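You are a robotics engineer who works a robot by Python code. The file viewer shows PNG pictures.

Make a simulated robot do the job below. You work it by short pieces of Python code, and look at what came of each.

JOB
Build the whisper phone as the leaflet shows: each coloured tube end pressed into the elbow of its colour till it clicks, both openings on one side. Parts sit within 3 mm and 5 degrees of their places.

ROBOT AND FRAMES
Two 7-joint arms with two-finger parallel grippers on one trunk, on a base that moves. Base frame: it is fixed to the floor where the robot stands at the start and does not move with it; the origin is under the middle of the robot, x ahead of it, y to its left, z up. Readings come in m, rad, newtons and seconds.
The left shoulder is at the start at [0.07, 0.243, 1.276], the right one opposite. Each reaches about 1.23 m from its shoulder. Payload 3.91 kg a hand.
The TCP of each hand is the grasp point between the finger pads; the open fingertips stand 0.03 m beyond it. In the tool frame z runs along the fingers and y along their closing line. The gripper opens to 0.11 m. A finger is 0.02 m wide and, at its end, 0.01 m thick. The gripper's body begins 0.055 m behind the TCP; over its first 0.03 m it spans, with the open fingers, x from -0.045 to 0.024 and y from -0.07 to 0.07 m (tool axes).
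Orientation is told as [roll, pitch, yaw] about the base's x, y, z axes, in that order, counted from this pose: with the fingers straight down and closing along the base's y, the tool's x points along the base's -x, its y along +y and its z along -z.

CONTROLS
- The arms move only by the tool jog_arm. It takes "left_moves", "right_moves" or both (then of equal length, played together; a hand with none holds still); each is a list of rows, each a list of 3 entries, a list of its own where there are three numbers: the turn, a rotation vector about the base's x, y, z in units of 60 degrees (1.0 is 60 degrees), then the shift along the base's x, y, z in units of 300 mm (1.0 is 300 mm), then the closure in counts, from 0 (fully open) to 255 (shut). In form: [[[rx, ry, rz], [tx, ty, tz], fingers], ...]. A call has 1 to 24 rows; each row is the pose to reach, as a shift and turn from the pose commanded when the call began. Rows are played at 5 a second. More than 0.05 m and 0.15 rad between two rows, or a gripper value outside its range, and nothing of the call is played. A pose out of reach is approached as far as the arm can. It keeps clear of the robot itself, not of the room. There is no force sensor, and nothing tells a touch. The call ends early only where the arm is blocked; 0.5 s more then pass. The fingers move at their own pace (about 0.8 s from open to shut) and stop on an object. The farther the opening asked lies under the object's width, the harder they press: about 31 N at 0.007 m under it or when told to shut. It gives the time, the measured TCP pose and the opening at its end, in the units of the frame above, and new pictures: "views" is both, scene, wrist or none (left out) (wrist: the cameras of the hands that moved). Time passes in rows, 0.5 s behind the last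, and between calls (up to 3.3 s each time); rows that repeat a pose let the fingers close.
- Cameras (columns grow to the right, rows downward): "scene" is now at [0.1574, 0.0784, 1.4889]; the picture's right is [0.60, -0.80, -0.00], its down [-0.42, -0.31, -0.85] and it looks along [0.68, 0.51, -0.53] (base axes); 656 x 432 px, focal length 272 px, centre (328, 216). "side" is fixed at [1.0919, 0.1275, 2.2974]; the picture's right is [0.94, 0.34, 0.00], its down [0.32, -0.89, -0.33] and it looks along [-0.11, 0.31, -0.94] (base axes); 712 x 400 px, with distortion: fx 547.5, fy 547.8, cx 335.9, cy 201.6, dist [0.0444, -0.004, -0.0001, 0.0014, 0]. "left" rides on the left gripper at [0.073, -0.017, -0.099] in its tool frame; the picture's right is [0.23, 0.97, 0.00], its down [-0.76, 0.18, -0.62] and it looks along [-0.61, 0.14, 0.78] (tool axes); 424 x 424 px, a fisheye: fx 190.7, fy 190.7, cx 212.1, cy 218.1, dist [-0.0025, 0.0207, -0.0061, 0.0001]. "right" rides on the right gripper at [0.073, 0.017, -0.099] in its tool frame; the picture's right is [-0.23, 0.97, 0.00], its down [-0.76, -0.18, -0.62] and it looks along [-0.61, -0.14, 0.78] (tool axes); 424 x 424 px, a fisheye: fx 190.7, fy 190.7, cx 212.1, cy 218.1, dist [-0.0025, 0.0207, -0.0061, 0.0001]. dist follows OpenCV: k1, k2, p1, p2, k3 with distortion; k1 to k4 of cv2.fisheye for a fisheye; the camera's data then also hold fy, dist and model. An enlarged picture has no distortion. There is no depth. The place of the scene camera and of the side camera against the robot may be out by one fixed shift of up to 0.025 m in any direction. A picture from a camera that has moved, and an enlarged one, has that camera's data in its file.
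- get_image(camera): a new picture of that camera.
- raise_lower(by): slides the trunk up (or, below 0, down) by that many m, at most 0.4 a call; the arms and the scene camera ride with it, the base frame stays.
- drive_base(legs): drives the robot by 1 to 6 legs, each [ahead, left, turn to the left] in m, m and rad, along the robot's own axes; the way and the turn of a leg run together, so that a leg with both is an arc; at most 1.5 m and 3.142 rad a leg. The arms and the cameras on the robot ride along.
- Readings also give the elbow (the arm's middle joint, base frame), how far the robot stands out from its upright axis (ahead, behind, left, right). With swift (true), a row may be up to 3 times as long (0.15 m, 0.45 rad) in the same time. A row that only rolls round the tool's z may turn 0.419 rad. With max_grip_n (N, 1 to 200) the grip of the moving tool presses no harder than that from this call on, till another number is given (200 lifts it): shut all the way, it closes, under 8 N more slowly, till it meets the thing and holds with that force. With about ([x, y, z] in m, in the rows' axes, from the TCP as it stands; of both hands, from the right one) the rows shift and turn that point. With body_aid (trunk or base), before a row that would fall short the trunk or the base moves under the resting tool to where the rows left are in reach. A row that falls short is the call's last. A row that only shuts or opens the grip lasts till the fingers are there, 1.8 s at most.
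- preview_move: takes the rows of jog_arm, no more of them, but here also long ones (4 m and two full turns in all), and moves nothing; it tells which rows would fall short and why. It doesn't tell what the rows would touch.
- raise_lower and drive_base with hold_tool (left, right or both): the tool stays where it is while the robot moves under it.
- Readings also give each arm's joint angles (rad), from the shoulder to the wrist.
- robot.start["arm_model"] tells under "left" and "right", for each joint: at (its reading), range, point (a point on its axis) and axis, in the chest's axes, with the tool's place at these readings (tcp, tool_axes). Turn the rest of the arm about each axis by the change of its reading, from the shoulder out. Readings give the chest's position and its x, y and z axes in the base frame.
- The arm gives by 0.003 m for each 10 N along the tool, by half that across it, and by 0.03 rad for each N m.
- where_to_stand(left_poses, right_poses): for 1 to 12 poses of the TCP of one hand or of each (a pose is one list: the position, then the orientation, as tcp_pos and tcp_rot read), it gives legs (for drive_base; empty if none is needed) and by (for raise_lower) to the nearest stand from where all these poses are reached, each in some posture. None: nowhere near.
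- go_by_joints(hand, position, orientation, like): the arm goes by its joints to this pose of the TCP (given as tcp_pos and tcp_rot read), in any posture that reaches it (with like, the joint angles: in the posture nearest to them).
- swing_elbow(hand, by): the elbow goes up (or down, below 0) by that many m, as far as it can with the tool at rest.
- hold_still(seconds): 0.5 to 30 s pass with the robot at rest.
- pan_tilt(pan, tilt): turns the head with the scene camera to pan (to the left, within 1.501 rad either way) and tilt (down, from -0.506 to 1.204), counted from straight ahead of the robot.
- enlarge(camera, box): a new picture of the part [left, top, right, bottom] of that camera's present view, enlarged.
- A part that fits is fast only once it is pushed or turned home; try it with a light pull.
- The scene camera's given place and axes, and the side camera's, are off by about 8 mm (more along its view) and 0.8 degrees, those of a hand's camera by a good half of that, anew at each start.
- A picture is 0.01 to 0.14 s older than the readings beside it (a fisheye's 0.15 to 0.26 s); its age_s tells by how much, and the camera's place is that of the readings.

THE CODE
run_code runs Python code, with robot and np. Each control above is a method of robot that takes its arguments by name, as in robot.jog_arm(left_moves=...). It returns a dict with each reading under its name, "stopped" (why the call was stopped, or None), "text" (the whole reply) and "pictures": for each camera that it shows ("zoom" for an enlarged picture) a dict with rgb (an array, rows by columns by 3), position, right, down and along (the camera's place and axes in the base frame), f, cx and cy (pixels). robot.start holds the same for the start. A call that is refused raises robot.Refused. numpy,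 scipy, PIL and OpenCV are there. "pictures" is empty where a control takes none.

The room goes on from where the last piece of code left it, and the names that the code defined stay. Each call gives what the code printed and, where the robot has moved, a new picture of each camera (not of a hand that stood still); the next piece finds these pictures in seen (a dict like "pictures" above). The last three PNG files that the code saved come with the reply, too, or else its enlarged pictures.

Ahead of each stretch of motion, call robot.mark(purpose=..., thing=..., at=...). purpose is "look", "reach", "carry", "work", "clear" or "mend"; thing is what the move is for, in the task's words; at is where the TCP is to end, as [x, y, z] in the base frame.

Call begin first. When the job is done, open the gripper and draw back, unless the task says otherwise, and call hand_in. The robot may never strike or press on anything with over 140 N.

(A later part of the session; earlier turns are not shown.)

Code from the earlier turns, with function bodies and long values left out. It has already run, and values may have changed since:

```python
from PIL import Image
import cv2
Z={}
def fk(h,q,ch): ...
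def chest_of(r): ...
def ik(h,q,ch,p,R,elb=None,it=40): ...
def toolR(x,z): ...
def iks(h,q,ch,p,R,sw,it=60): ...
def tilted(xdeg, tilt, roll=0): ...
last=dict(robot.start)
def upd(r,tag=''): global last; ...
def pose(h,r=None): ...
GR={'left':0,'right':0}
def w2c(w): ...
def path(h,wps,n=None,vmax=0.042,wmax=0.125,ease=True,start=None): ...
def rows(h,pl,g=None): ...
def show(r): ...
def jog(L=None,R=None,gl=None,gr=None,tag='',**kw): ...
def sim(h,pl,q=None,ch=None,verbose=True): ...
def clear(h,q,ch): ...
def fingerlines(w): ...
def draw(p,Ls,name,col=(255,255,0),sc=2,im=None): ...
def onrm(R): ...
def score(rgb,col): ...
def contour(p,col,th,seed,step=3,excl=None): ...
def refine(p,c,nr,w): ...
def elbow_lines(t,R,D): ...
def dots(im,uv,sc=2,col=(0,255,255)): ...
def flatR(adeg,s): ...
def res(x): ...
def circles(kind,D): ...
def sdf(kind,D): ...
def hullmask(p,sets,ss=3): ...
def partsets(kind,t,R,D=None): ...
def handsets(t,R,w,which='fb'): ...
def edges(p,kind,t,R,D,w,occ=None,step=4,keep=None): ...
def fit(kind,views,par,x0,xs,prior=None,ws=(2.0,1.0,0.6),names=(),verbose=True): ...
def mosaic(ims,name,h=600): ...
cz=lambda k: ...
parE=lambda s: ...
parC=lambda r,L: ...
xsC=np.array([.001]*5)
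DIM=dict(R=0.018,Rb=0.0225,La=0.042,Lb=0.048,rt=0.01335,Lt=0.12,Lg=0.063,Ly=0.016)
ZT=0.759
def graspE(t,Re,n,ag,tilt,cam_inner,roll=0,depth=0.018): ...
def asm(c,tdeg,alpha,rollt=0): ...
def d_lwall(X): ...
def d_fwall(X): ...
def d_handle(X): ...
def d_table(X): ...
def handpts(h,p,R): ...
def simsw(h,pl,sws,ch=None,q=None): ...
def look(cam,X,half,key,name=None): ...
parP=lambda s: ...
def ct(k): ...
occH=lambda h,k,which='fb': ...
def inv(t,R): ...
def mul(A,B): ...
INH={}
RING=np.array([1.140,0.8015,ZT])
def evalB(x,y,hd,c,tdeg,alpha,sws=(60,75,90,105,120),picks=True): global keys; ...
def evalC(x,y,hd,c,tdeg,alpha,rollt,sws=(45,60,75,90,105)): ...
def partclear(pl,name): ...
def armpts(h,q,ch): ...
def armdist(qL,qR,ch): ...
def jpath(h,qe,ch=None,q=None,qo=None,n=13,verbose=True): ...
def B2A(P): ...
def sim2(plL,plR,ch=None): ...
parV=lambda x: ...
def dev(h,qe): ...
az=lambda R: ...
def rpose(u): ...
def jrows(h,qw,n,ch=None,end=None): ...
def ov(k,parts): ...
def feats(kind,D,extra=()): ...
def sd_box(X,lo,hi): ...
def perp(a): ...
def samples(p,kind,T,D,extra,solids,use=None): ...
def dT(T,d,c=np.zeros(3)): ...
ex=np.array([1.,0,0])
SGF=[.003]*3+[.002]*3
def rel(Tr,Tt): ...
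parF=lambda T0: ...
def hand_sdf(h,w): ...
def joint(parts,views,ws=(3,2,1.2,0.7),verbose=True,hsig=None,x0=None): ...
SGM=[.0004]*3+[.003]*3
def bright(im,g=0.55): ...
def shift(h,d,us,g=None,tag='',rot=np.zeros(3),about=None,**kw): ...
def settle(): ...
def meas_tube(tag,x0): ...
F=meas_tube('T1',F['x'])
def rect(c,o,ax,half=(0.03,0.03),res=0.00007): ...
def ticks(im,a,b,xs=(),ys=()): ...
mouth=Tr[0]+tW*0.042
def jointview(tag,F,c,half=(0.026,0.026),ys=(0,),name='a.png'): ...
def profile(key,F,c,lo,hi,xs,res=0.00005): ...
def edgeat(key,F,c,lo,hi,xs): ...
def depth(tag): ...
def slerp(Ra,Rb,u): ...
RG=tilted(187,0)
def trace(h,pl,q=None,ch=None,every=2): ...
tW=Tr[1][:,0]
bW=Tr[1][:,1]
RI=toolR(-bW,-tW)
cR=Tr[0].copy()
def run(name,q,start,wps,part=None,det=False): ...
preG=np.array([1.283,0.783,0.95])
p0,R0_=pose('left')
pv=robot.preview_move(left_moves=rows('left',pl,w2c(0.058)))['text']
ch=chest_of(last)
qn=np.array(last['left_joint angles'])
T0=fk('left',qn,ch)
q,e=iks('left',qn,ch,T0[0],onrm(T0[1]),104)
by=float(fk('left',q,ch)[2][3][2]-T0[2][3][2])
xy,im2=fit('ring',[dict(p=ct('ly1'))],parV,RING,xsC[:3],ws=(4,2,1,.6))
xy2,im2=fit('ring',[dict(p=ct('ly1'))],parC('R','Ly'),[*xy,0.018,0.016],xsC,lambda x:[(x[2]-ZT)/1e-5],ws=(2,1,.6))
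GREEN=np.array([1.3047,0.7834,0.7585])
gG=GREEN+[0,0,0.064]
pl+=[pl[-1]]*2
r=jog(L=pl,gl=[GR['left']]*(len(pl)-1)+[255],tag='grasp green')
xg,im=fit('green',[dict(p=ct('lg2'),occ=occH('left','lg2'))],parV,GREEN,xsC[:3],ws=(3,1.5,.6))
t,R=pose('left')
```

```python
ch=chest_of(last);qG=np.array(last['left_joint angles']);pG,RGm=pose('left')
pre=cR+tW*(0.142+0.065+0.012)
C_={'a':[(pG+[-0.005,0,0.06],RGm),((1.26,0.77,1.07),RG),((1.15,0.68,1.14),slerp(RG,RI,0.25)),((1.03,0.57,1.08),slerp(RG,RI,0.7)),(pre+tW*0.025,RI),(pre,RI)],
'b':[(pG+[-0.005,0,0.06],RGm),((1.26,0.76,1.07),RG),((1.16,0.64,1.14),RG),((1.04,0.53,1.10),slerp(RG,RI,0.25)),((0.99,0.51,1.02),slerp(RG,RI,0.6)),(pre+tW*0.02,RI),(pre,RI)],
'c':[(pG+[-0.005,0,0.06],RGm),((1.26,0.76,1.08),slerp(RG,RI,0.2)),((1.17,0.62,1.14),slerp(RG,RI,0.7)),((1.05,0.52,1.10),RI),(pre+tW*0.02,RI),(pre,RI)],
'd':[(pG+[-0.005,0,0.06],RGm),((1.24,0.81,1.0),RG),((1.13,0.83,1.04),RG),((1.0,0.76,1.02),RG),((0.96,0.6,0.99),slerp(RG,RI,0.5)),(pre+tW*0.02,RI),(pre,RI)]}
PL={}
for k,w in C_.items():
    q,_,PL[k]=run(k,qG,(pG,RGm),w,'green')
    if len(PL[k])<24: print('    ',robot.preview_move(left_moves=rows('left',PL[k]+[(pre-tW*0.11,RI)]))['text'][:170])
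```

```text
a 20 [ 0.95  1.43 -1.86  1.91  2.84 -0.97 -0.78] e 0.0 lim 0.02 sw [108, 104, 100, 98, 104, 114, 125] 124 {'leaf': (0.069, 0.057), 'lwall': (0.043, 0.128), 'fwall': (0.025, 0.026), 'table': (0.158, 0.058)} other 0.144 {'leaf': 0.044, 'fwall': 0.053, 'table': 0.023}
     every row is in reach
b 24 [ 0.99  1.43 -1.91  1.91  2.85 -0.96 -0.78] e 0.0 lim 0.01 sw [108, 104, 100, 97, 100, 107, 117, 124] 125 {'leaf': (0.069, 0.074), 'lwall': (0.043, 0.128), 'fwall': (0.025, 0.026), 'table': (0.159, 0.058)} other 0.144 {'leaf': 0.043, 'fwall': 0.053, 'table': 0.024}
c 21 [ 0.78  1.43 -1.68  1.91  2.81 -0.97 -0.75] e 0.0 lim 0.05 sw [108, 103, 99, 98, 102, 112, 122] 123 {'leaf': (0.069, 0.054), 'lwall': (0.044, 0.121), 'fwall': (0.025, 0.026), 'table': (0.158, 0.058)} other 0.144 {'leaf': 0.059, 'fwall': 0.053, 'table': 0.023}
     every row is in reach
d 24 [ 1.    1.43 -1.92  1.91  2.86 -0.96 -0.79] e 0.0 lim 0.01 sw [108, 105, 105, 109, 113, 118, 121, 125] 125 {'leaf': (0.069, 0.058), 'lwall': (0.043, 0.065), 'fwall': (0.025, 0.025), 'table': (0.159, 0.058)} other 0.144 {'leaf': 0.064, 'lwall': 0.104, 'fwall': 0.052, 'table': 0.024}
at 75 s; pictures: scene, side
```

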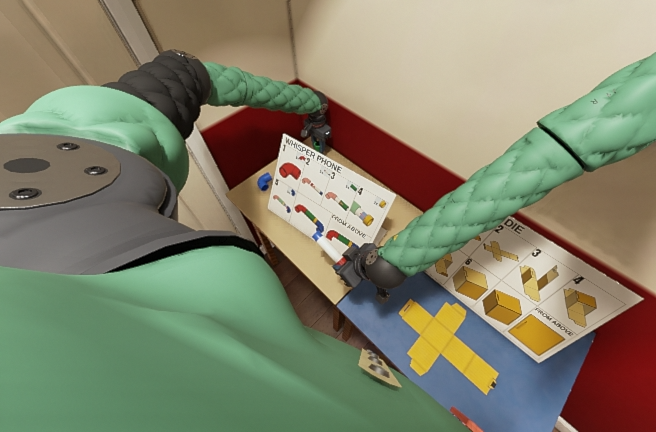

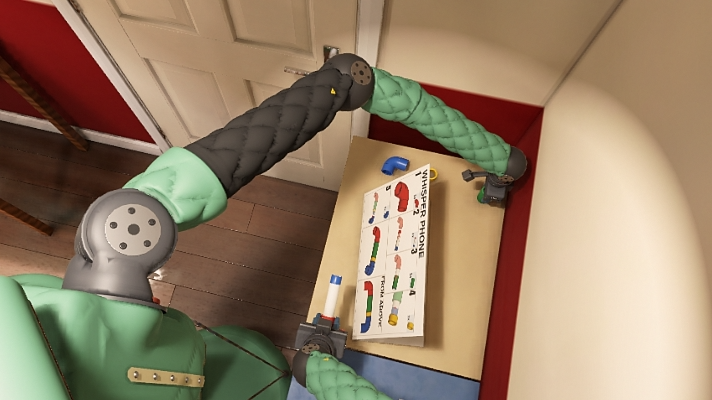

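```python
robot.mark(purpose='carry',thing='green sleeve',at=(cR+tW*0.107).tolist())
gaps=[(mul(P,INH['green'])[0]-cR)@tW-0.142 for P in PL['c']];print(np.round(gaps[-6:],3))
r=jog(L=PL['c'],tag='green carry');settle()
ez=np.array([0,0,1.])
TUBEon=(ex*0.022,np.stack([[0,1,0],[0,0,1],[1,0,0]],1).astype(float))
INH['red']=F['In']['red']
pRed=dict(kind='elbow',T=INH['red'],sig=[.0007]*3+[.004,.01,.004],c=ex*0.032,hand='right')
pTube=dict(kind='tube',T=TUBEon,on='red',sig=[.0002,.0002,.0003,.006,.006,.0001])
pGreen=dict(kind='green',T=INH['green'],hand='left',sig=[.001]*3+[.006,.006,.0001],c=ez*0.05)
def relc(Tt,Tg):
    p=Tt[1].T@(Tg[0]-Tt[0]);a=Tt[1].T@Tg[1][:,2];return 'gap %.2f  b %.2f  z(-n) %.2f mm; tilt b %.2f z %.2f deg'%((p[2]-0.12)*1e3,p[0]*1e3,p[1]*1e3,np.degrees(a[0]),np.degrees(a[1]))
xF=F['x'].copy()
def meas(tag,parts,xprev=None,c=None,lc=None,uses=None,ws=(3,2,1.2,0.7,0.5)):
    c=cR+tW*0.12 if c is None else c
    look('scene',c,0.085,'c'+tag);look('side',c,0.085,'s'+tag);look('left',cR+tW*0.14 if lc is None else lc,0.05,'l'+tag);look('right',mouth-tW*0.02+bW*0.012,0.06,'r'+tag)
    views={'l'+tag:dict(sig=SGM),'r'+tag:dict(sig=SGM),'s'+tag:dict(sig=SGF),'c'+tag:dict(sig=SGF)}
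    for k,u in (uses or {}).items(): views[k+tag]['use']=u
    x0=np.r_[np.zeros(6*len(parts)),xF[-30:]] if xprev is None else xprev
    G=joint(parts,views,x0=x0,ws=ws);im=G['ims']
    g=lambda k:im.get(k,cv2.resize(Z[k]['rgb'],None,fx=2,fy=2))
    mosaic([g('l'+tag),g('r'+tag)],'a.png',760);mosaic([g('s'+tag)[:,350:1050],g('c'+tag)[:,150:1150]],'b.png',796);return G
G=meas('G1',dict(red=pRed,tube=pTube,green=pGreen),uses=dict(l=dict(red=[0]),r=dict(green=[])));print(relc(G['T']['tube'],G['T']['green']))
```

```text
[0.1   0.083 0.067 0.048 0.029 0.012]
stopped: None clock 80.1
left [0.983, 0.4582, 0.9816] [-1.282, 0.007, 0.118] w 0.0346 q [ 0.796  1.447 -1.682  1.939  2.801 -0.956 -0.726] elb [0.6274, 0.7555, 1.4006] sw 122.2
right [1.0043, 0.2692, 0.9434] [-0.006, -0.592, 1.692] w 0.0354 q [ 1.672 -0.215 -2.534  2.103  0.045 -0.653  1.874] elb [1.2889, 0.0172, 1.4995] sw 134.4
base [0.6879, -0.0319, 0.252] chest [0.6935, -0.018, 1.4744] [-0.922, 0.018]
lG1 red {0: (36, 0.37)}
lG1 tube {-1: (82, 0.07), 2: (29, 0.08), 3: (25, 0.07)}
lG1 green {-1: (35, 0.06), 0: (26, 0.05), 1: (24, 0.15)}
rG1 red {-1: (75, 0.32), 0: (23, 0.11), 1: (27, 0.06)}
rG1 tube {-1: (77, 0.15), 1: (7, 0.44), 3: (28, 0.14)}
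sG1 red {0: (13, 0.16)}
sG1 tube {-1: (98, 0.23), 1: (24, 0.65), 2: (12, 0.18), 3: (24, 0.04)}
sG1 green {-1: (52, 0.05), 0: (23, 0.05)}
cG1 red {0: (18, 0.14)}
cG1 tube {-1: (65, 0.11), 1: (23, 0.17), 3: (23, 0.14)}
cG1 green {-1: (49, 0.02), 0: (48, 0.12), 1: (10, 0.13)}
  d red [-0.18  0.04  0.01] [ 0.02  0.29 -0.08]
  d tube [0.05 0.01 0.29] [0.09 0.17 0.  ]
  d green [-0.46 -0.24  1.64] [ 0.27 -0.19  0.  ]
  d lG1 [-0.02 -0.21  0.18] [-0.14  0.06  0.05]
  d rG1 [-0.02  0.02  0.06] [ 0.12 -0.09  0.01]
  d sG1 [1.02 0.47 2.07] [0.05 0.05 0.22]
  d cG1 [ 1.8  -2.23  1.26] [ 0.01  0.05 -0.13]
  d right hand [ 0.18 -1.21  0.52] [0.01 0.21 0.02]
gap 13.41  b 0.14  z(-n) -0.04 mm; tilt b -0.14 z -0.02 deg
at 81 s; pictures: scene, left, side, a.png, b.png
```

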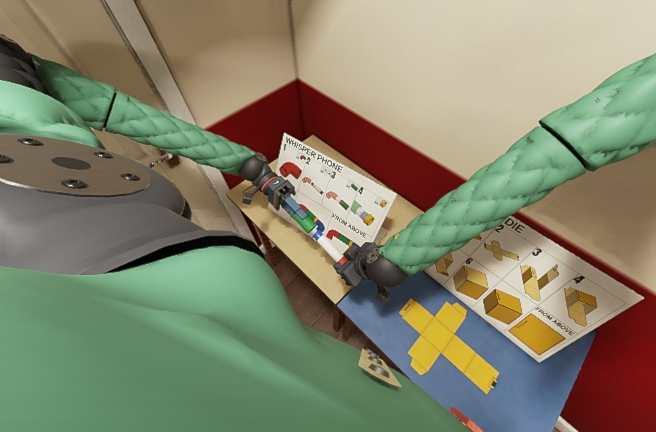

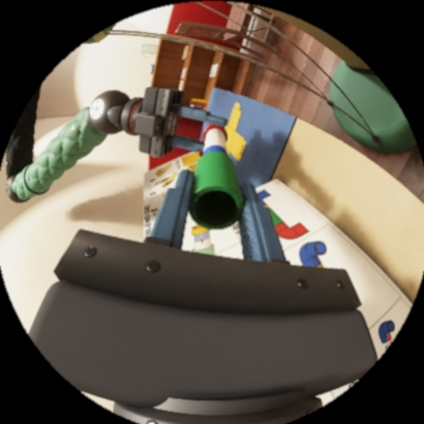

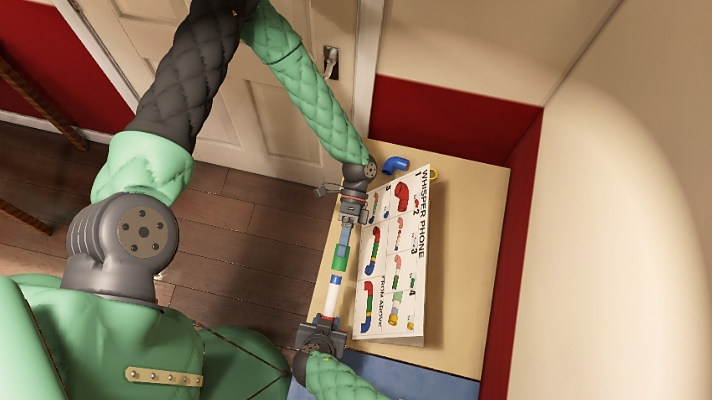

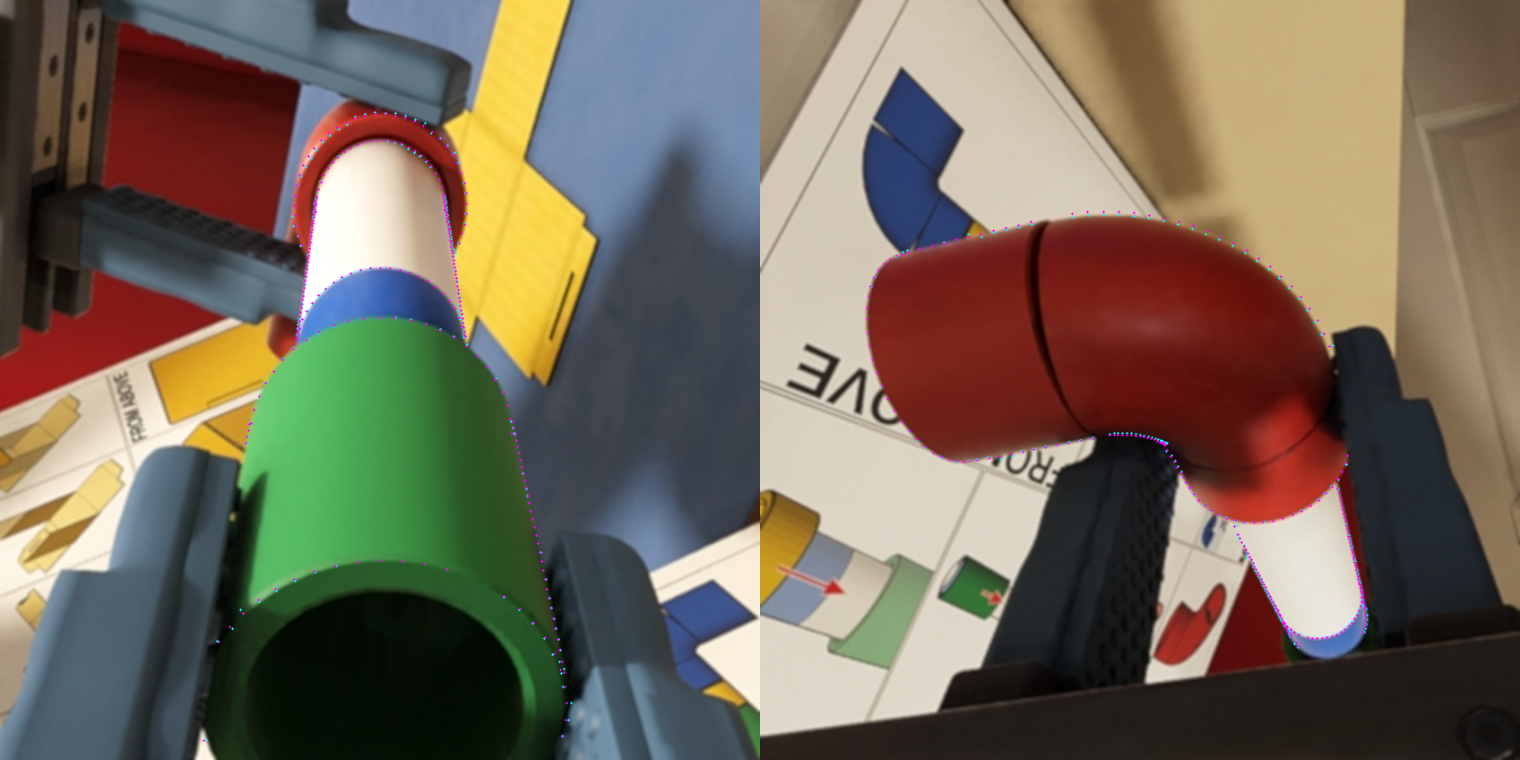

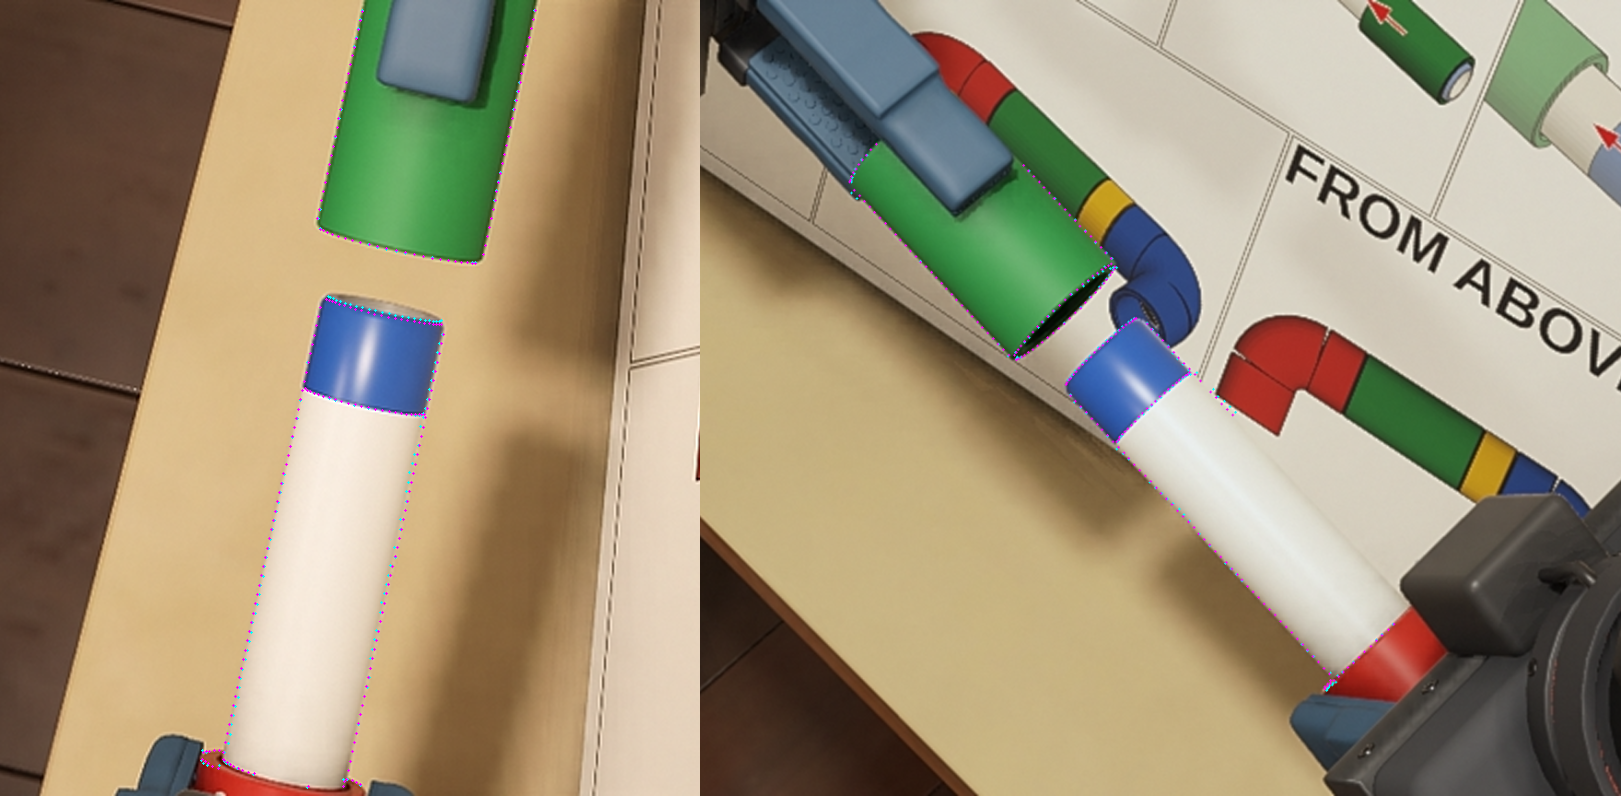

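```python
ch=chest_of(last);qn=np.array(last['left_joint angles']);T0=fk('left',qn,ch);q=qn
for sw in np.linspace(122,85,12):
    q,e=iks('left',q,ch,T0[0],onrm(T0[1]),sw)
print(q.round(2),clear('left',q,ch));by=float(fk('left',q,ch)[2][3][2]-T0[2][3][2]);print(by)
r=upd(robot.swing_elbow(hand='left',by=round(by,3)),'swing');show(r);settle()
G=meas('G2',dict(red=pRed,tube=pTube,green=pGreen),xprev=G['x'],uses=dict(l=dict(red=[0]),r=dict(green=[])));print(relc(G['T']['tube'],G['T']['green']))
```

```text
[-0.47  1.04 -0.04  1.94  2.23 -1.29 -0.23] {'leaf': (0.115, 0.107), 'lwall': (0.138, 0.338), 'fwall': (0.387, 0.387), 'handle': (0.171, 0.299), 'table': (0.221, 0.176), 'leaf2': (0.485, 0.402)}
-0.18851641541060227
stopped: None clock 84.8
left [0.9831, 0.4581, 0.9819] [-1.282, 0.007, 0.118] w 0.0346 q [-0.464  1.052 -0.066  1.932  2.248 -1.272 -0.244] elb [0.488, 0.6517, 1.2192] sw 86.3
right [1.004, 0.269, 0.9436] [-0.006, -0.592, 1.692] w 0.0354 q [ 1.669 -0.215 -2.534  2.1    0.044 -0.649  1.874] elb [1.2889, 0.0172, 1.4995] sw 134.3
base [0.6879, -0.0319, 0.252] chest [0.6917, -0.0186, 1.4769] [-0.922, 0.018]
lG2 red {0: (36, 0.39)}
lG2 tube {-1: (82, 0.07), 2: (29, 0.09), 3: (25, 0.06)}
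lG2 green {-1: (35, 0.07), 0: (26, 0.04), 1: (24, 0.12)}
rG2 red {-1: (75, 0.32), 0: (23, 0.1), 1: (27, 0.06)}
rG2 tube {-1: (78, 0.14), 1: (7, 0.42), 3: (28, 0.16)}
sG2 red {0: (13, 0.22)}
sG2 tube {-1: (98, 0.24), 1: (24, 0.66), 2: (12, 0.15), 3: (24, 0.05)}
sG2 green {-1: (52, 0.05), 0: (23, 0.05)}
cG2 red {0: (18, 0.11)}
cG2 tube {-1: (73, 0.1), 1: (23, 0.21), 3: (23, 0.12)}
cG2 green {-1: (49, 0.02), 0: (48, 0.12), 1: (10, 0.11)}
  d red [-0.17  0.05  0.01] [ 0.01  0.32 -0.07]
  d tube [0.03 0.01 0.3 ] [0.08 0.16 0.  ]
  d green [-0.45 -0.24  1.64] [ 0.27 -0.17  0.  ]
  d lG2 [-0.01 -0.2   0.18] [-0.15  0.06  0.06]
  d rG2 [-0.02  0.02  0.06] [ 0.12 -0.08  0.01]
  d sG2 [0.97 0.45 2.05] [0.05 0.05 0.23]
  d cG2 [ 1.78 -2.26  0.8 ] [ 0.01  0.05 -0.14]
  d right hand [ 0.22 -1.18  0.54] [0.01 0.2  0.02]
gap 13.30  b 0.35  z(-n) -0.10 mm; tilt b -0.12 z -0.00 deg
at 85 s; pictures: scene, side, a.png, b.png
```

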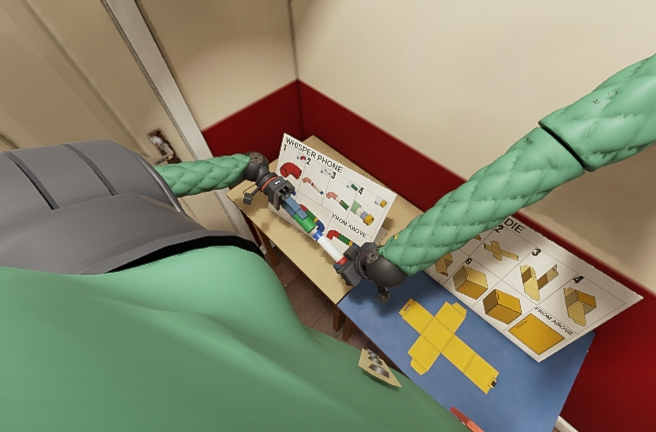

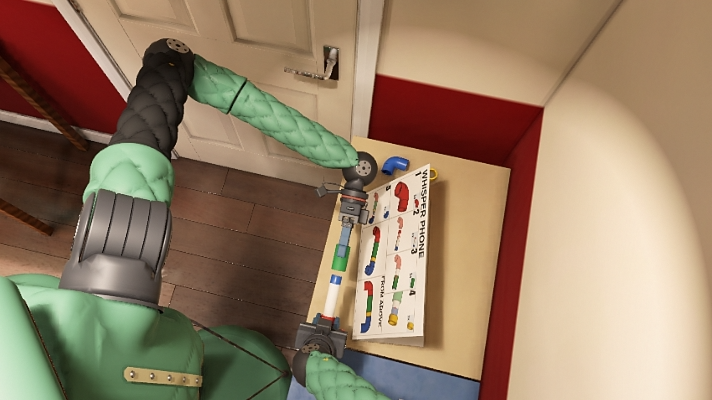

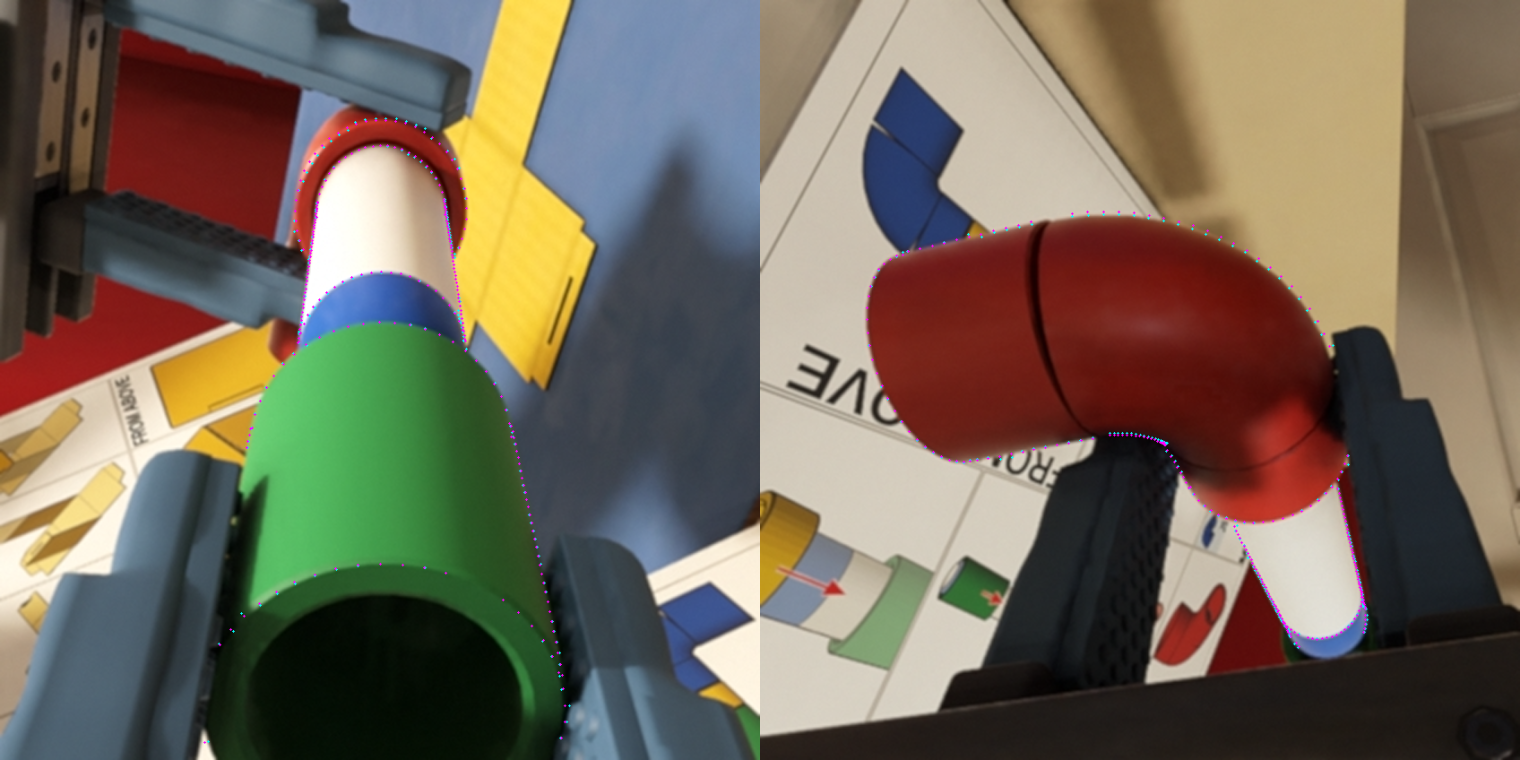

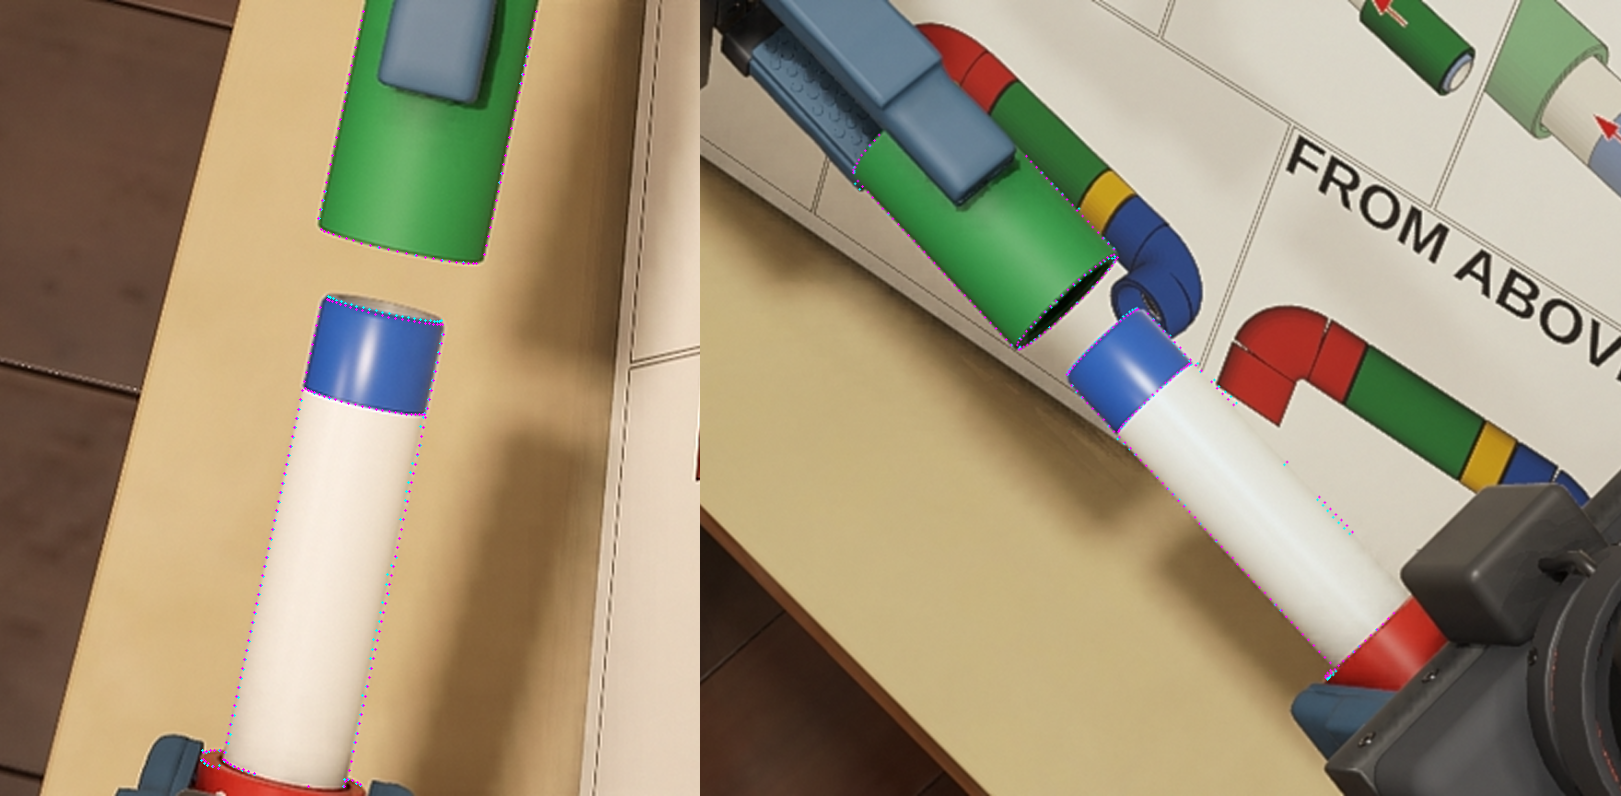

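```python
Tt,Tg=G['T']['tube'],G['T']['green'];tG=Tt[1][:,2];off=Tg[0]-Tt[0];lat=off-tG*(off@tG);total=off@tG-0.020;print(total,lat)
p0,Rr=pose('left');PL0=p0.copy();PR0=pose('right')[0].copy()
adv=[0.004,0.009,0.013,0.017,0.022,0.031,0.044,0.058,0.072,0.086,0.098,0.106,0.111,total+0.001]
pl=[(p0-lat*min(1,(i+1)/2)-tG*a,Rr) for i,a in enumerate(adv)]
sim('left',pl)
robot.mark(purpose='work',thing='green sleeve onto tube',at=pl[-1][0].tolist())
r=jog(L=pl,tag='slide green');settle()
print('left moved',(PL0-pose('left')[0])@tG,'right moved',PR0-pose('right')[0])
jointview('G3',G,mouth+tW*0.03,half=(0.04,0.05),ys=(-0.03,))
```

```text
0.11330054546769554 [0.0003 0.     0.0001]
sim left 14 rows q [-0.35  0.93 -0.26  1.99  2.09 -1.16 -0.15] err 0.0 elb [0.506 0.621 1.156] sw 77.6 {'leaf': (0.102, 0.095), 'lwall': (0.136, 0.338), 'fwall': (0.381, 0.382), 'handle': (0.168, 0.3), 'table': (0.18, 0.136), 'leaf2': (0.389, 0.313)}
stopped: None clock 88.5
left [0.9945, 0.3488, 0.9488] [-1.279, 0.006, 0.117] w 0.0346 q [-0.372  0.937 -0.241  2.007  2.077 -1.154 -0.147] elb [0.5019, 0.6143, 1.1603] sw 77.9
right [1.0044, 0.2685, 0.9433] [-0.004, -0.592, 1.692] w 0.0354 q [ 1.67  -0.216 -2.536  2.1    0.047 -0.649  1.874] elb [1.2872, 0.0185, 1.4995] sw 134.5
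base [0.6879, -0.0319, 0.252] chest [0.692, -0.0202, 1.4766] [-0.922, 0.018]
left moved 0.1146344841505484 right moved [-0.0002  0.0005  0.    ]
at 89 s; pictures: scene, left, side, a.png
```

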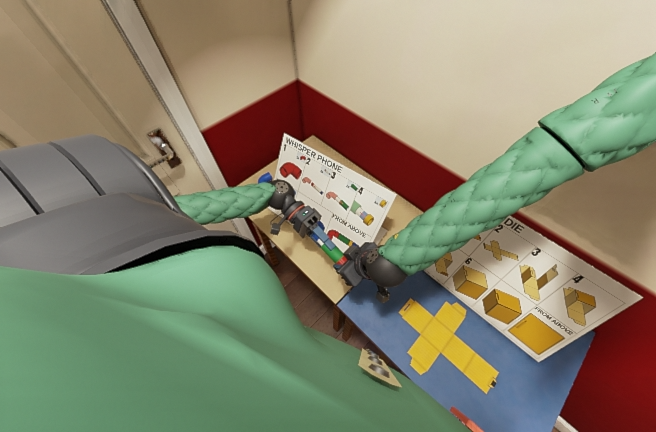

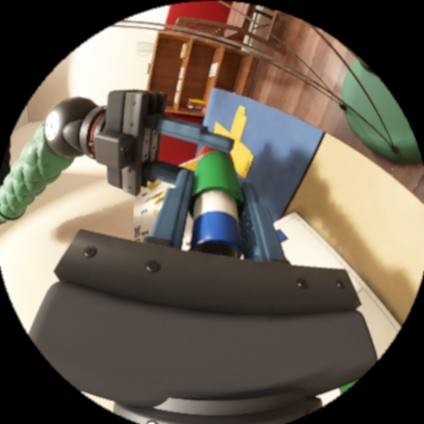

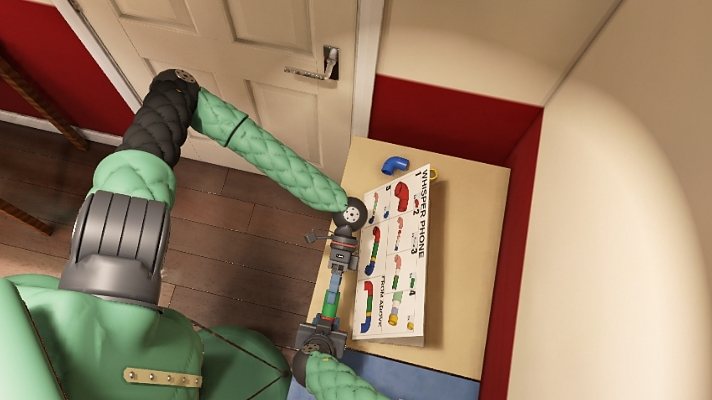

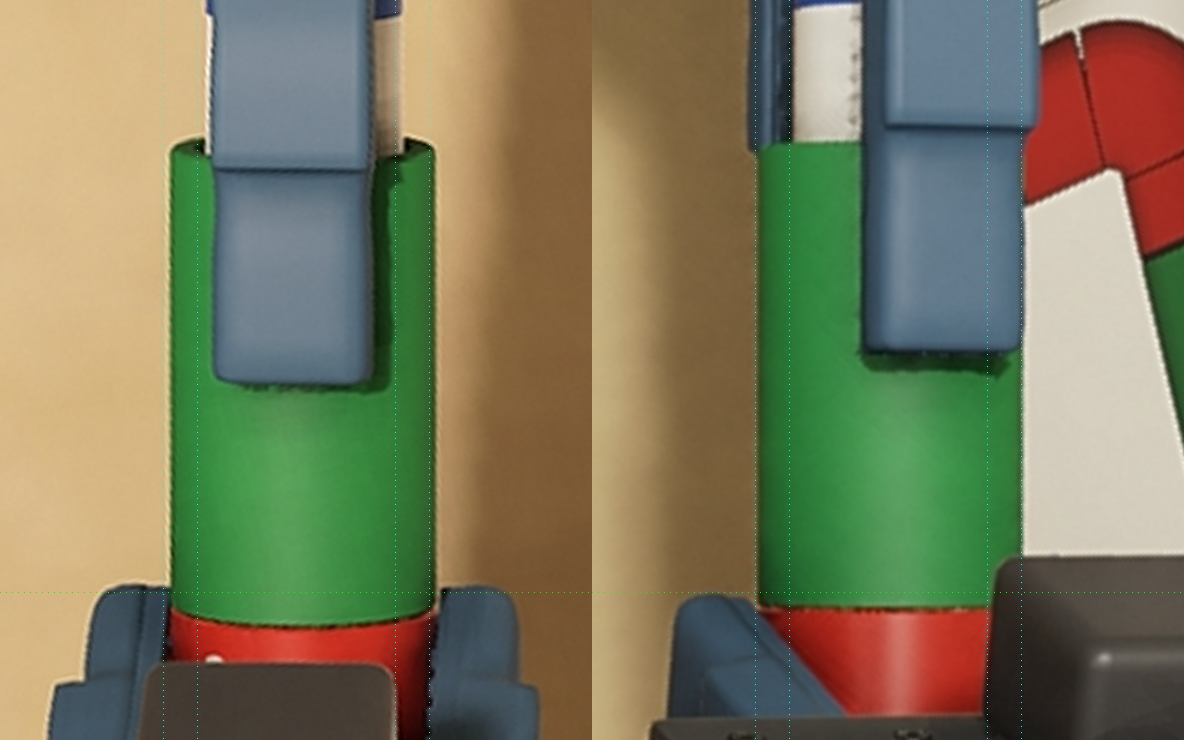

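```python
ch=chest_of(last);qS=np.array(last['left_joint angles']);PS=pose('left');cR=G['T']['red'][0].copy();tW=tG.copy();bW=G['T']['red'][1][:,1];bW=bW-tW*(bW@tW);nW=np.cross(bW,tW);RI=toolR(-bW,-tW);mouth=cR+tW*0.042
gY=RING+[0,0,0.034]
for xd in (187,200,215):
  RY=tilted(xd,0);preY=gY+[0,0.006,0.06]
  for nm,w in dict(a=[(PS[0]+tW*0.08,PS[1]),((1.0,0.55,1.04),slerp(RI,RY,0.4)),((1.06,0.72,1.09),slerp(RI,RY,0.85)),((1.135,0.82,1.03),RY),(preY,RY)],
   b=[(PS[0]+tW*0.08,PS[1]),((0.96,0.57,0.96),slerp(RI,RY,0.5)),((0.95,0.72,0.93),RY),((1.02,0.82,0.91),RY),(gY+[-0.02,0.015,0.09],RY),(preY,RY)],
   c=[(PS[0]+tW*0.08,PS[1]),((0.96,0.55,0.95),slerp(RI,RY,0.5)),((0.94,0.70,0.90),RY),((1.0,0.81,0.885),RY),(gY+[-0.03,0.012,0.075],RY),(preY,RY)]).items():
    q,P_,_=run(f'{xd} {nm}',qS,PS,w);run('    down',q,P_,[(gY,RY)])
```

```text
187 a 21 [-1.15  2.31  0.09  1.42  2.44 -0.37 -0.27] e 0.198 lim 0.0 sw [79, 89, 98, 100, 114, 132, 150] 156 {'leaf': (0.092, 0.03), 'lwall': (0.045, 0.072)} other 0.056 
    down 3 [-1.15  2.36  0.06  1.39  2.65 -0.28 -0.43] e 0.288 lim 0.0 sw [157] 159 {'fwall': (0.083, 0.061)} other 0.326 
187 b 21 [-1.15  2.31  0.08  1.42  2.45 -0.36 -0.28] e 0.198 lim 0.0 sw [79, 89, 101, 110, 116, 139, 152] 156 {'leaf': (0.08, 0.057), 'lwall': (0.046, 0.06)} other 0.057 
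    down 3 [-1.15  2.36  0.06  1.39  2.65 -0.28 -0.43] e 0.288 lim 0.0 sw [158] 159 {'fwall': (0.083, 0.061)} other 0.326 
187 c 21 [ 0.22  0.98 -0.41  1.36  1.03 -1.33 -0.09] e 0.0 lim 0.46 sw [79, 89, 100, 111, 114, 99, 80] 75 {'leaf': (0.043, 0.046), 'lwall': (0.055, 0.069), 'table': (0.164, 0.064)} other 0.058 
    down 3 [ 0.23  0.92 -0.45  1.27  0.99 -1.27 -0.12] e 0.0 lim 0.7 sw [75] 74 {'leaf': (0.029, 0.052), 'table': (0.104, 0.004)} other 0.326 
200 a 22 [-1.15  2.31  0.09  1.42  2.44 -0.36 -0.05] e 0.198 lim 0.0 sw [79, 89, 99, 99, 106, 128, 144, 156] 156 {'leaf': (0.094, 0.029), 'lwall': (0.044, 0.068)} other 0.055 
    down 3 [-1.15  2.36  0.06  1.39  2.65 -0.28 -0.2 ] e 0.288 lim 0.0 sw [157] 159 {'fwall': (0.083, 0.058)} other 0.326 
200 b 21 [-1.15  2.31  0.09  1.42  2.45 -0.36 -0.06] e 0.198 lim 0.0 sw [79, 90, 102, 111, 117, 137, 152] 156 {'leaf': (0.08, 0.053), 'lwall': (0.044, 0.056)} other 0.057 
    down 3 [-1.15  2.36  0.06  1.39  2.65 -0.28 -0.2 ] e 0.288 lim 0.0 sw [158] 159 {'fwall': (0.083, 0.058)} other 0.326 
200 c 22 [ 0.22  0.99 -0.42  1.36  1.03 -1.33  0.14] e 0.0 lim 0.38 sw [79, 89, 100, 112, 116, 105, 86, 75] 75 {'leaf': (0.043, 0.036), 'lwall': (0.051, 0.066), 'table': (0.164, 0.064)} other 0.057 
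    down 3 [ 0.23  0.92 -0.45  1.27  0.99 -1.27  0.11] e 0.0 lim 0.7 sw [75] 74 {'leaf': (0.029, 0.032), 'table': (0.104, 0.004)} other 0.326 
215 a 22 [-1.15  2.31  0.09  1.42  2.44 -0.37  0.21] e 0.198 lim 0.0 sw [79, 89, 99, 99, 104, 125, 144, 156] 156 {'leaf': (0.095, 0.031), 'lwall': (0.044, 0.067)} other 0.055 
    down 3 [-1.15  2.36  0.06  1.39  2.65 -0.28  0.06] e 0.288 lim 0.0 sw [157] 159 {'fwall': (0.083, 0.05)} other 0.326 
215 b 21 [-1.15  2.31  0.09  1.42  2.45 -0.36  0.21] e 0.198 lim 0.0 sw [79, 90, 103, 111, 117, 135, 151] 156 {'leaf': (0.079, 0.044), 'lwall': (0.043, 0.055)} other 0.058 
    down 3 [-1.15  2.36  0.06  1.39  2.65 -0.28  0.06] e 0.288 lim 0.0 sw [158] 159 {'fwall': (0.083, 0.05)} other 0.326 
215 c 22 [-1.15  2.31  0.08  1.42  2.45 -0.36  0.2 ] e 0.198 lim 0.0 sw [79, 90, 102, 114, 128, 139, 151, 156] 156 {'leaf': (0.075, 0.039), 'lwall': (0.044, 0.06)} other 0.057 
    down 3 [-1.15  2.36  0.06  1.39  2.65 -0.28  0.06] e 0.288 lim 0.0 sw [158] 159 {'fwall': (0.083, 0.05)} other 0.326
at 89 s; pictures: none, as the robot has not moved
```

```python
T0=fk('left',qS,ch)
qP=[iks('left',qS,ch,T0[0],onrm(T0[1]),sw)[0] for sw in (72,78,86)]
for tl in (0,-8,-12):
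  RY=tilted(187,tl);gY=RING+[0,0,0.005]-RY[:,2]*0.03;preY=gY+[0.003,0.006,0.06]
  for nm,w in dict(o=[(PS[0]+tW*0.08,PS[1]),((1.02,0.50,1.05),slerp(RI,RY,0.45)),((1.12,0.62,1.115),slerp(RI,RY,0.85)),((1.175,0.77,1.10),RY),((1.17,0.82,0.99),RY),(preY,RY)],
    f=[(PS[0]+tW*0.08,PS[1]),((0.98,0.49,0.95),slerp(RI,RY,0.6)),((0.965,0.60,0.91),RY),((0.965,0.72,0.885),RY),((1.03,0.805,0.875),RY),(preY,RY)]).items():
    for q_ in (qP if tl==-8 else qP[1:2]):
        q,P_,_=run(f'{tl} {nm}',q_,PS,w)
    run('    down',q,P_,[(gY,RY)])
```

```text
0 o 23 [ 0.26  1.02 -0.51  1.36  1.08 -1.29 -0.06] e 0.0 lim 0.4 sw [80, 88, 96, 88, 78, 75, 77, 79] 79 {'leaf': (0.044, 0.05), 'lwall': (0.057, 0.078), 'table': (0.165, 0.065)} other 0.058 
    down 3 [ 0.26  0.96 -0.54  1.27  1.04 -1.23 -0.09] e 0.0 lim 0.74 sw [79] 78 {'leaf': (0.031, 0.052), 'table': (0.105, 0.005)} other 0.326 
0 f 22 [ 0.24  1.   -0.45  1.36  1.05 -1.32 -0.08] e 0.0 lim 0.4 sw [80, 89, 96, 101, 104, 108, 89, 76] 76 {'leaf': (0.043, 0.036), 'lwall': (0.064, 0.078), 'table': (0.165, 0.065)} other 0.061 
    down 3 [ 0.24  0.94 -0.48  1.27  1.01 -1.25 -0.11] e 0.0 lim 0.71 sw [76] 76 {'leaf': (0.03, 0.052), 'table': (0.105, 0.005)} other 0.326 
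-8 o 23 [ 0.16  1.04 -0.43  1.42  1.08 -1.15 -0.06] e 0.0 lim 0.38 sw [74, 81, 87, 90, 81, 77, 78, 80] 80 {'leaf': (0.042, 0.045), 'lwall': (0.059, 0.078), 'table': (0.164, 0.063)} other 0.058 
-8 o 23 [ 0.17  1.05 -0.45  1.42  1.09 -1.14 -0.05] e 0.0 lim 0.38 sw [80, 88, 96, 94, 81, 78, 78, 80] 81 {'leaf': (0.042, 0.045), 'lwall': (0.051, 0.078), 'table': (0.164, 0.063)} other 0.058 
-8 o 23 [ 0.17  1.05 -0.44  1.42  1.08 -1.14 -0.05] e 0.0 lim 0.38 sw [88, 98, 107, 93, 81, 78, 78, 80] 81 {'leaf': (0.042, 0.045), 'lwall': (0.046, 0.078), 'table': (0.164, 0.063)} other 0.058 
    down 3 [ 0.17  0.98 -0.47  1.33  1.05 -1.08 -0.09] e 0.0 lim 0.89 sw [80] 79 {'leaf': (0.037, 0.053), 'table': (0.104, 0.003)} other 0.326 
-8 f 22 [ 0.13  1.01 -0.36  1.42  1.04 -1.18 -0.08] e 0.0 lim 0.38 sw [74, 81, 88, 95, 99, 105, 90, 77] 77 {'leaf': (0.042, 0.035), 'table': (0.164, 0.063)} other 0.061 
-8 f 22 [ 0.15  1.03 -0.4   1.42  1.06 -1.16 -0.07] e 0.0 lim 0.38 sw [80, 88, 97, 103, 107, 113, 93, 79] 79 {'leaf': (0.042, 0.035), 'lwall': (0.06, 0.078), 'table': (0.164, 0.063)} other 0.061 
-8 f 22 [ 0.18  1.06 -0.47  1.42  1.1  -1.12 -0.05] e 0.0 lim 0.38 sw [88, 98, 106, 110, 113, 118, 97, 82] 82 {'leaf': (0.042, 0.035), 'lwall': (0.053, 0.078), 'table': (0.164, 0.063)} other 0.061 
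    down 3 [ 0.18  0.99 -0.5   1.33  1.06 -1.07 -0.08] e 0.0 lim 0.9 sw [82] 81 {'leaf': (0.037, 0.053), 'table': (0.104, 0.003)} other 0.326 
-12 o 23 [-1.15  2.21  0.13  1.49  2.33 -0.16 -0.25] e 0.185 lim 0.0 sw [80, 88, 96, 111, 121, 127, 139, 150] 152 {'leaf': (0.09, 0.05), 'lwall': (0.044, 0.072)} other 0.059 
    down 3 [-1.15  2.23  0.14  1.46  2.51 -0.08 -0.42] e 0.282 lim 0.0 sw [152] 151 {'leaf': (0.116, 0.066)} other 0.326 
-12 f 22 [ 0.11  1.04 -0.38  1.44  1.07 -1.07 -0.06] e 0.0 lim 0.37 sw [80, 88, 97, 104, 108, 115, 95, 80] 80 {'leaf': (0.042, 0.033), 'lwall': (0.059, 0.078), 'table': (0.162, 0.063)} other 0.061 
    down 3 [ 0.12  0.97 -0.41  1.35  1.04 -1.02 -0.1 ] e 0.0 lim 0.95 sw [80] 79 {'leaf': (0.038, 0.05), 'table': (0.102, 0.003)} other 0.326
at 89 s; pictures: none, as the robot has not moved
```

```python
def q2max(q,pl):
    m=0
    for p,R in pl: q,_=ik('left',q,ch,p,R,it=15);m=max(m,q[1])
    return round(m,2)
RY=tilted(187,0);gY=RING+[0,0,0.034];preY=gY+[0.003,0.006,0.06]
C_=dict(o=[(PS[0]+tW*0.08,PS[1]),((1.02,0.50,1.05),slerp(RI,RY,0.45)),((1.12,0.62,1.115),slerp(RI,RY,0.85)),((1.175,0.77,1.10),RY),((1.17,0.82,0.99),RY),(preY,RY)],
 o2=[(PS[0]+tW*0.08,PS[1]),((1.04,0.47,1.02),slerp(RI,RY,0.25)),((1.13,0.53,1.10),slerp(RI,RY,0.6)),((1.19,0.66,1.115),RY),((1.19,0.80,1.03),RY),(preY,RY)],
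 f=[(PS[0]+tW*0.08,PS[1]),((0.98,0.49,0.95),slerp(RI,RY,0.6)),((0.965,0.60,0.91),RY),((0.965,0.72,0.885),RY),((1.03,0.805,0.875),RY),(preY,RY)],
 f2=[(PS[0]+tW*0.08,PS[1]),((0.98,0.50,0.92),slerp(RI,RY,0.4)),((0.965,0.60,0.87),slerp(RI,RY,0.8)),((0.96,0.72,0.86),RY),((1.03,0.805,0.86),RY),(preY,RY)])
for nm,w in C_.items():
    q,P_,PL[nm]=run(nm,qS,PS,w);print('     q2max',q2max(qS,PL[nm]))
```

```text
o 23 [ 0.26  1.02 -0.51  1.36  1.08 -1.29 -0.06] e 0.0 lim 0.4 sw [80, 88, 96, 88, 78, 75, 77, 79] 79 {'leaf': (0.043, 0.05), 'lwall': (0.057, 0.078), 'table': (0.164, 0.064)} other 0.058 
     q2max 1.4
o2 23 [ 0.3   1.05 -0.59  1.36  1.12 -1.25 -0.04] e 0.0 lim 0.38 sw [80, 86, 84, 77, 75, 77, 78, 82] 83 {'leaf': (0.045, 0.032), 'table': (0.164, 0.064)} other 0.059 
     q2max 1.22
f 22 [ 0.24  1.   -0.45  1.36  1.05 -1.32 -0.08] e 0.0 lim 0.4 sw [80, 88, 96, 100, 104, 108, 89, 76] 76 {'leaf': (0.042, 0.036), 'lwall': (0.064, 0.078), 'table': (0.164, 0.064)} other 0.061 
     q2max 1.38
f2 20 [ 0.24  1.   -0.45  1.36  1.04 -1.32 -0.08] e 0.0 lim 0.53 sw [80, 88, 95, 101, 105, 95, 78] 76 {'leaf': (0.042, 0.028), 'table': (0.164, 0.064)} other 0.06 
     q2max 1.32
at 89 s; pictures: none, as the robot has not moved
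```

```python
w=[(PS[0]+tW*0.08,PS[1]),((1.03,0.475,1.035),slerp(RI,RY,0.28)),((1.12,0.545,1.11),slerp(RI,RY,0.62)),((1.18,0.675,1.12),RY),((1.183,0.805,1.04),RY),(preY,RY)]
q,P_,pl=run('o3',qS,PS,w);m=q2max(qS,pl);print(m)
pl=[PS]+pl;assert len(pl)<=24 and m<1.33
pv=robot.preview_move(left_moves=rows('left',pl,w2c(0.056)))['text'];print(pv);assert 'every' in pv
robot.mark(purpose='reach',thing='yellow ring',at=gY.tolist())
r=jog(L=pl,gl=w2c(0.056),tag='to ring');settle()
print(clear('left',np.array(last['left_joint angles']),chest_of(last)))
look('left',RING+[0,0,0.008],0.035,'ly2')
xy,im=fit('ring',[dict(p=ct('ly2'),occ=occH('left','ly2'))],parV,RING,xsC[:3],lambda x:[(x[2]-ZT)/0.0003],ws=(4,2,1,.6))
xy2,im2=fit('ring',[dict(p=ct('ly2'),occ=occH('left','ly2'))],parC('R','Ly'),[*xy,0.018,0.016],xsC,lambda x:[(x[3]-0.01795)/1e-5],ws=(2,1,.6))
look('side',np.array([1.12,0.78,1.0]),0.16,'sy');mosaic(im+im2,'a.png');Image.fromarray(Z['sy']['rgb']).save('b.png')
```

```text
o3 23 [ 0.29  1.05 -0.57  1.36  1.11 -1.26 -0.05] e 0.0 lim 0.39 sw [80, 87, 88, 79, 75, 77, 78, 81] 82 {'leaf': (0.044, 0.041), 'table': (0.164, 0.064)} other 0.058 
1.28
every row is in reach
stopped: None clock 95.2
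left [1.1455, 0.8078, 0.8497] [0.002, 0.001, 0.115] w 0.0556 q [ 0.253  1.047 -0.522  1.395  1.084 -1.278 -0.04 ] elb [0.6732, 0.6949, 1.2089] sw 80.6
right [1.0042, 0.2692, 0.9433] [-0.006, -0.592, 1.692] w 0.0354 q [ 1.669 -0.216 -2.534  2.103  0.044 -0.656  1.874] elb [1.2851, 0.0174, 1.5021] sw 134.2
base [0.6879, -0.0319, 0.252] chest [0.6951, -0.0174, 1.4772] [-0.922, 0.018]
{'leaf': (0.043, 0.05), 'lwall': (0.102, 0.091), 'fwall': (0.184, 0.185), 'handle': (0.122, 0.25), 'table': (0.171, 0.07), 'leaf2': (0.612, 0.589)}
ring [1.1413 0.8011 0.7594] med mm [0.049] [158]
ring [1.1414 0.8011 0.7585 0.0179 0.0168] med mm [0.036] [158]
at 96 s; pictures: scene, left, side, a.png, b.png
```

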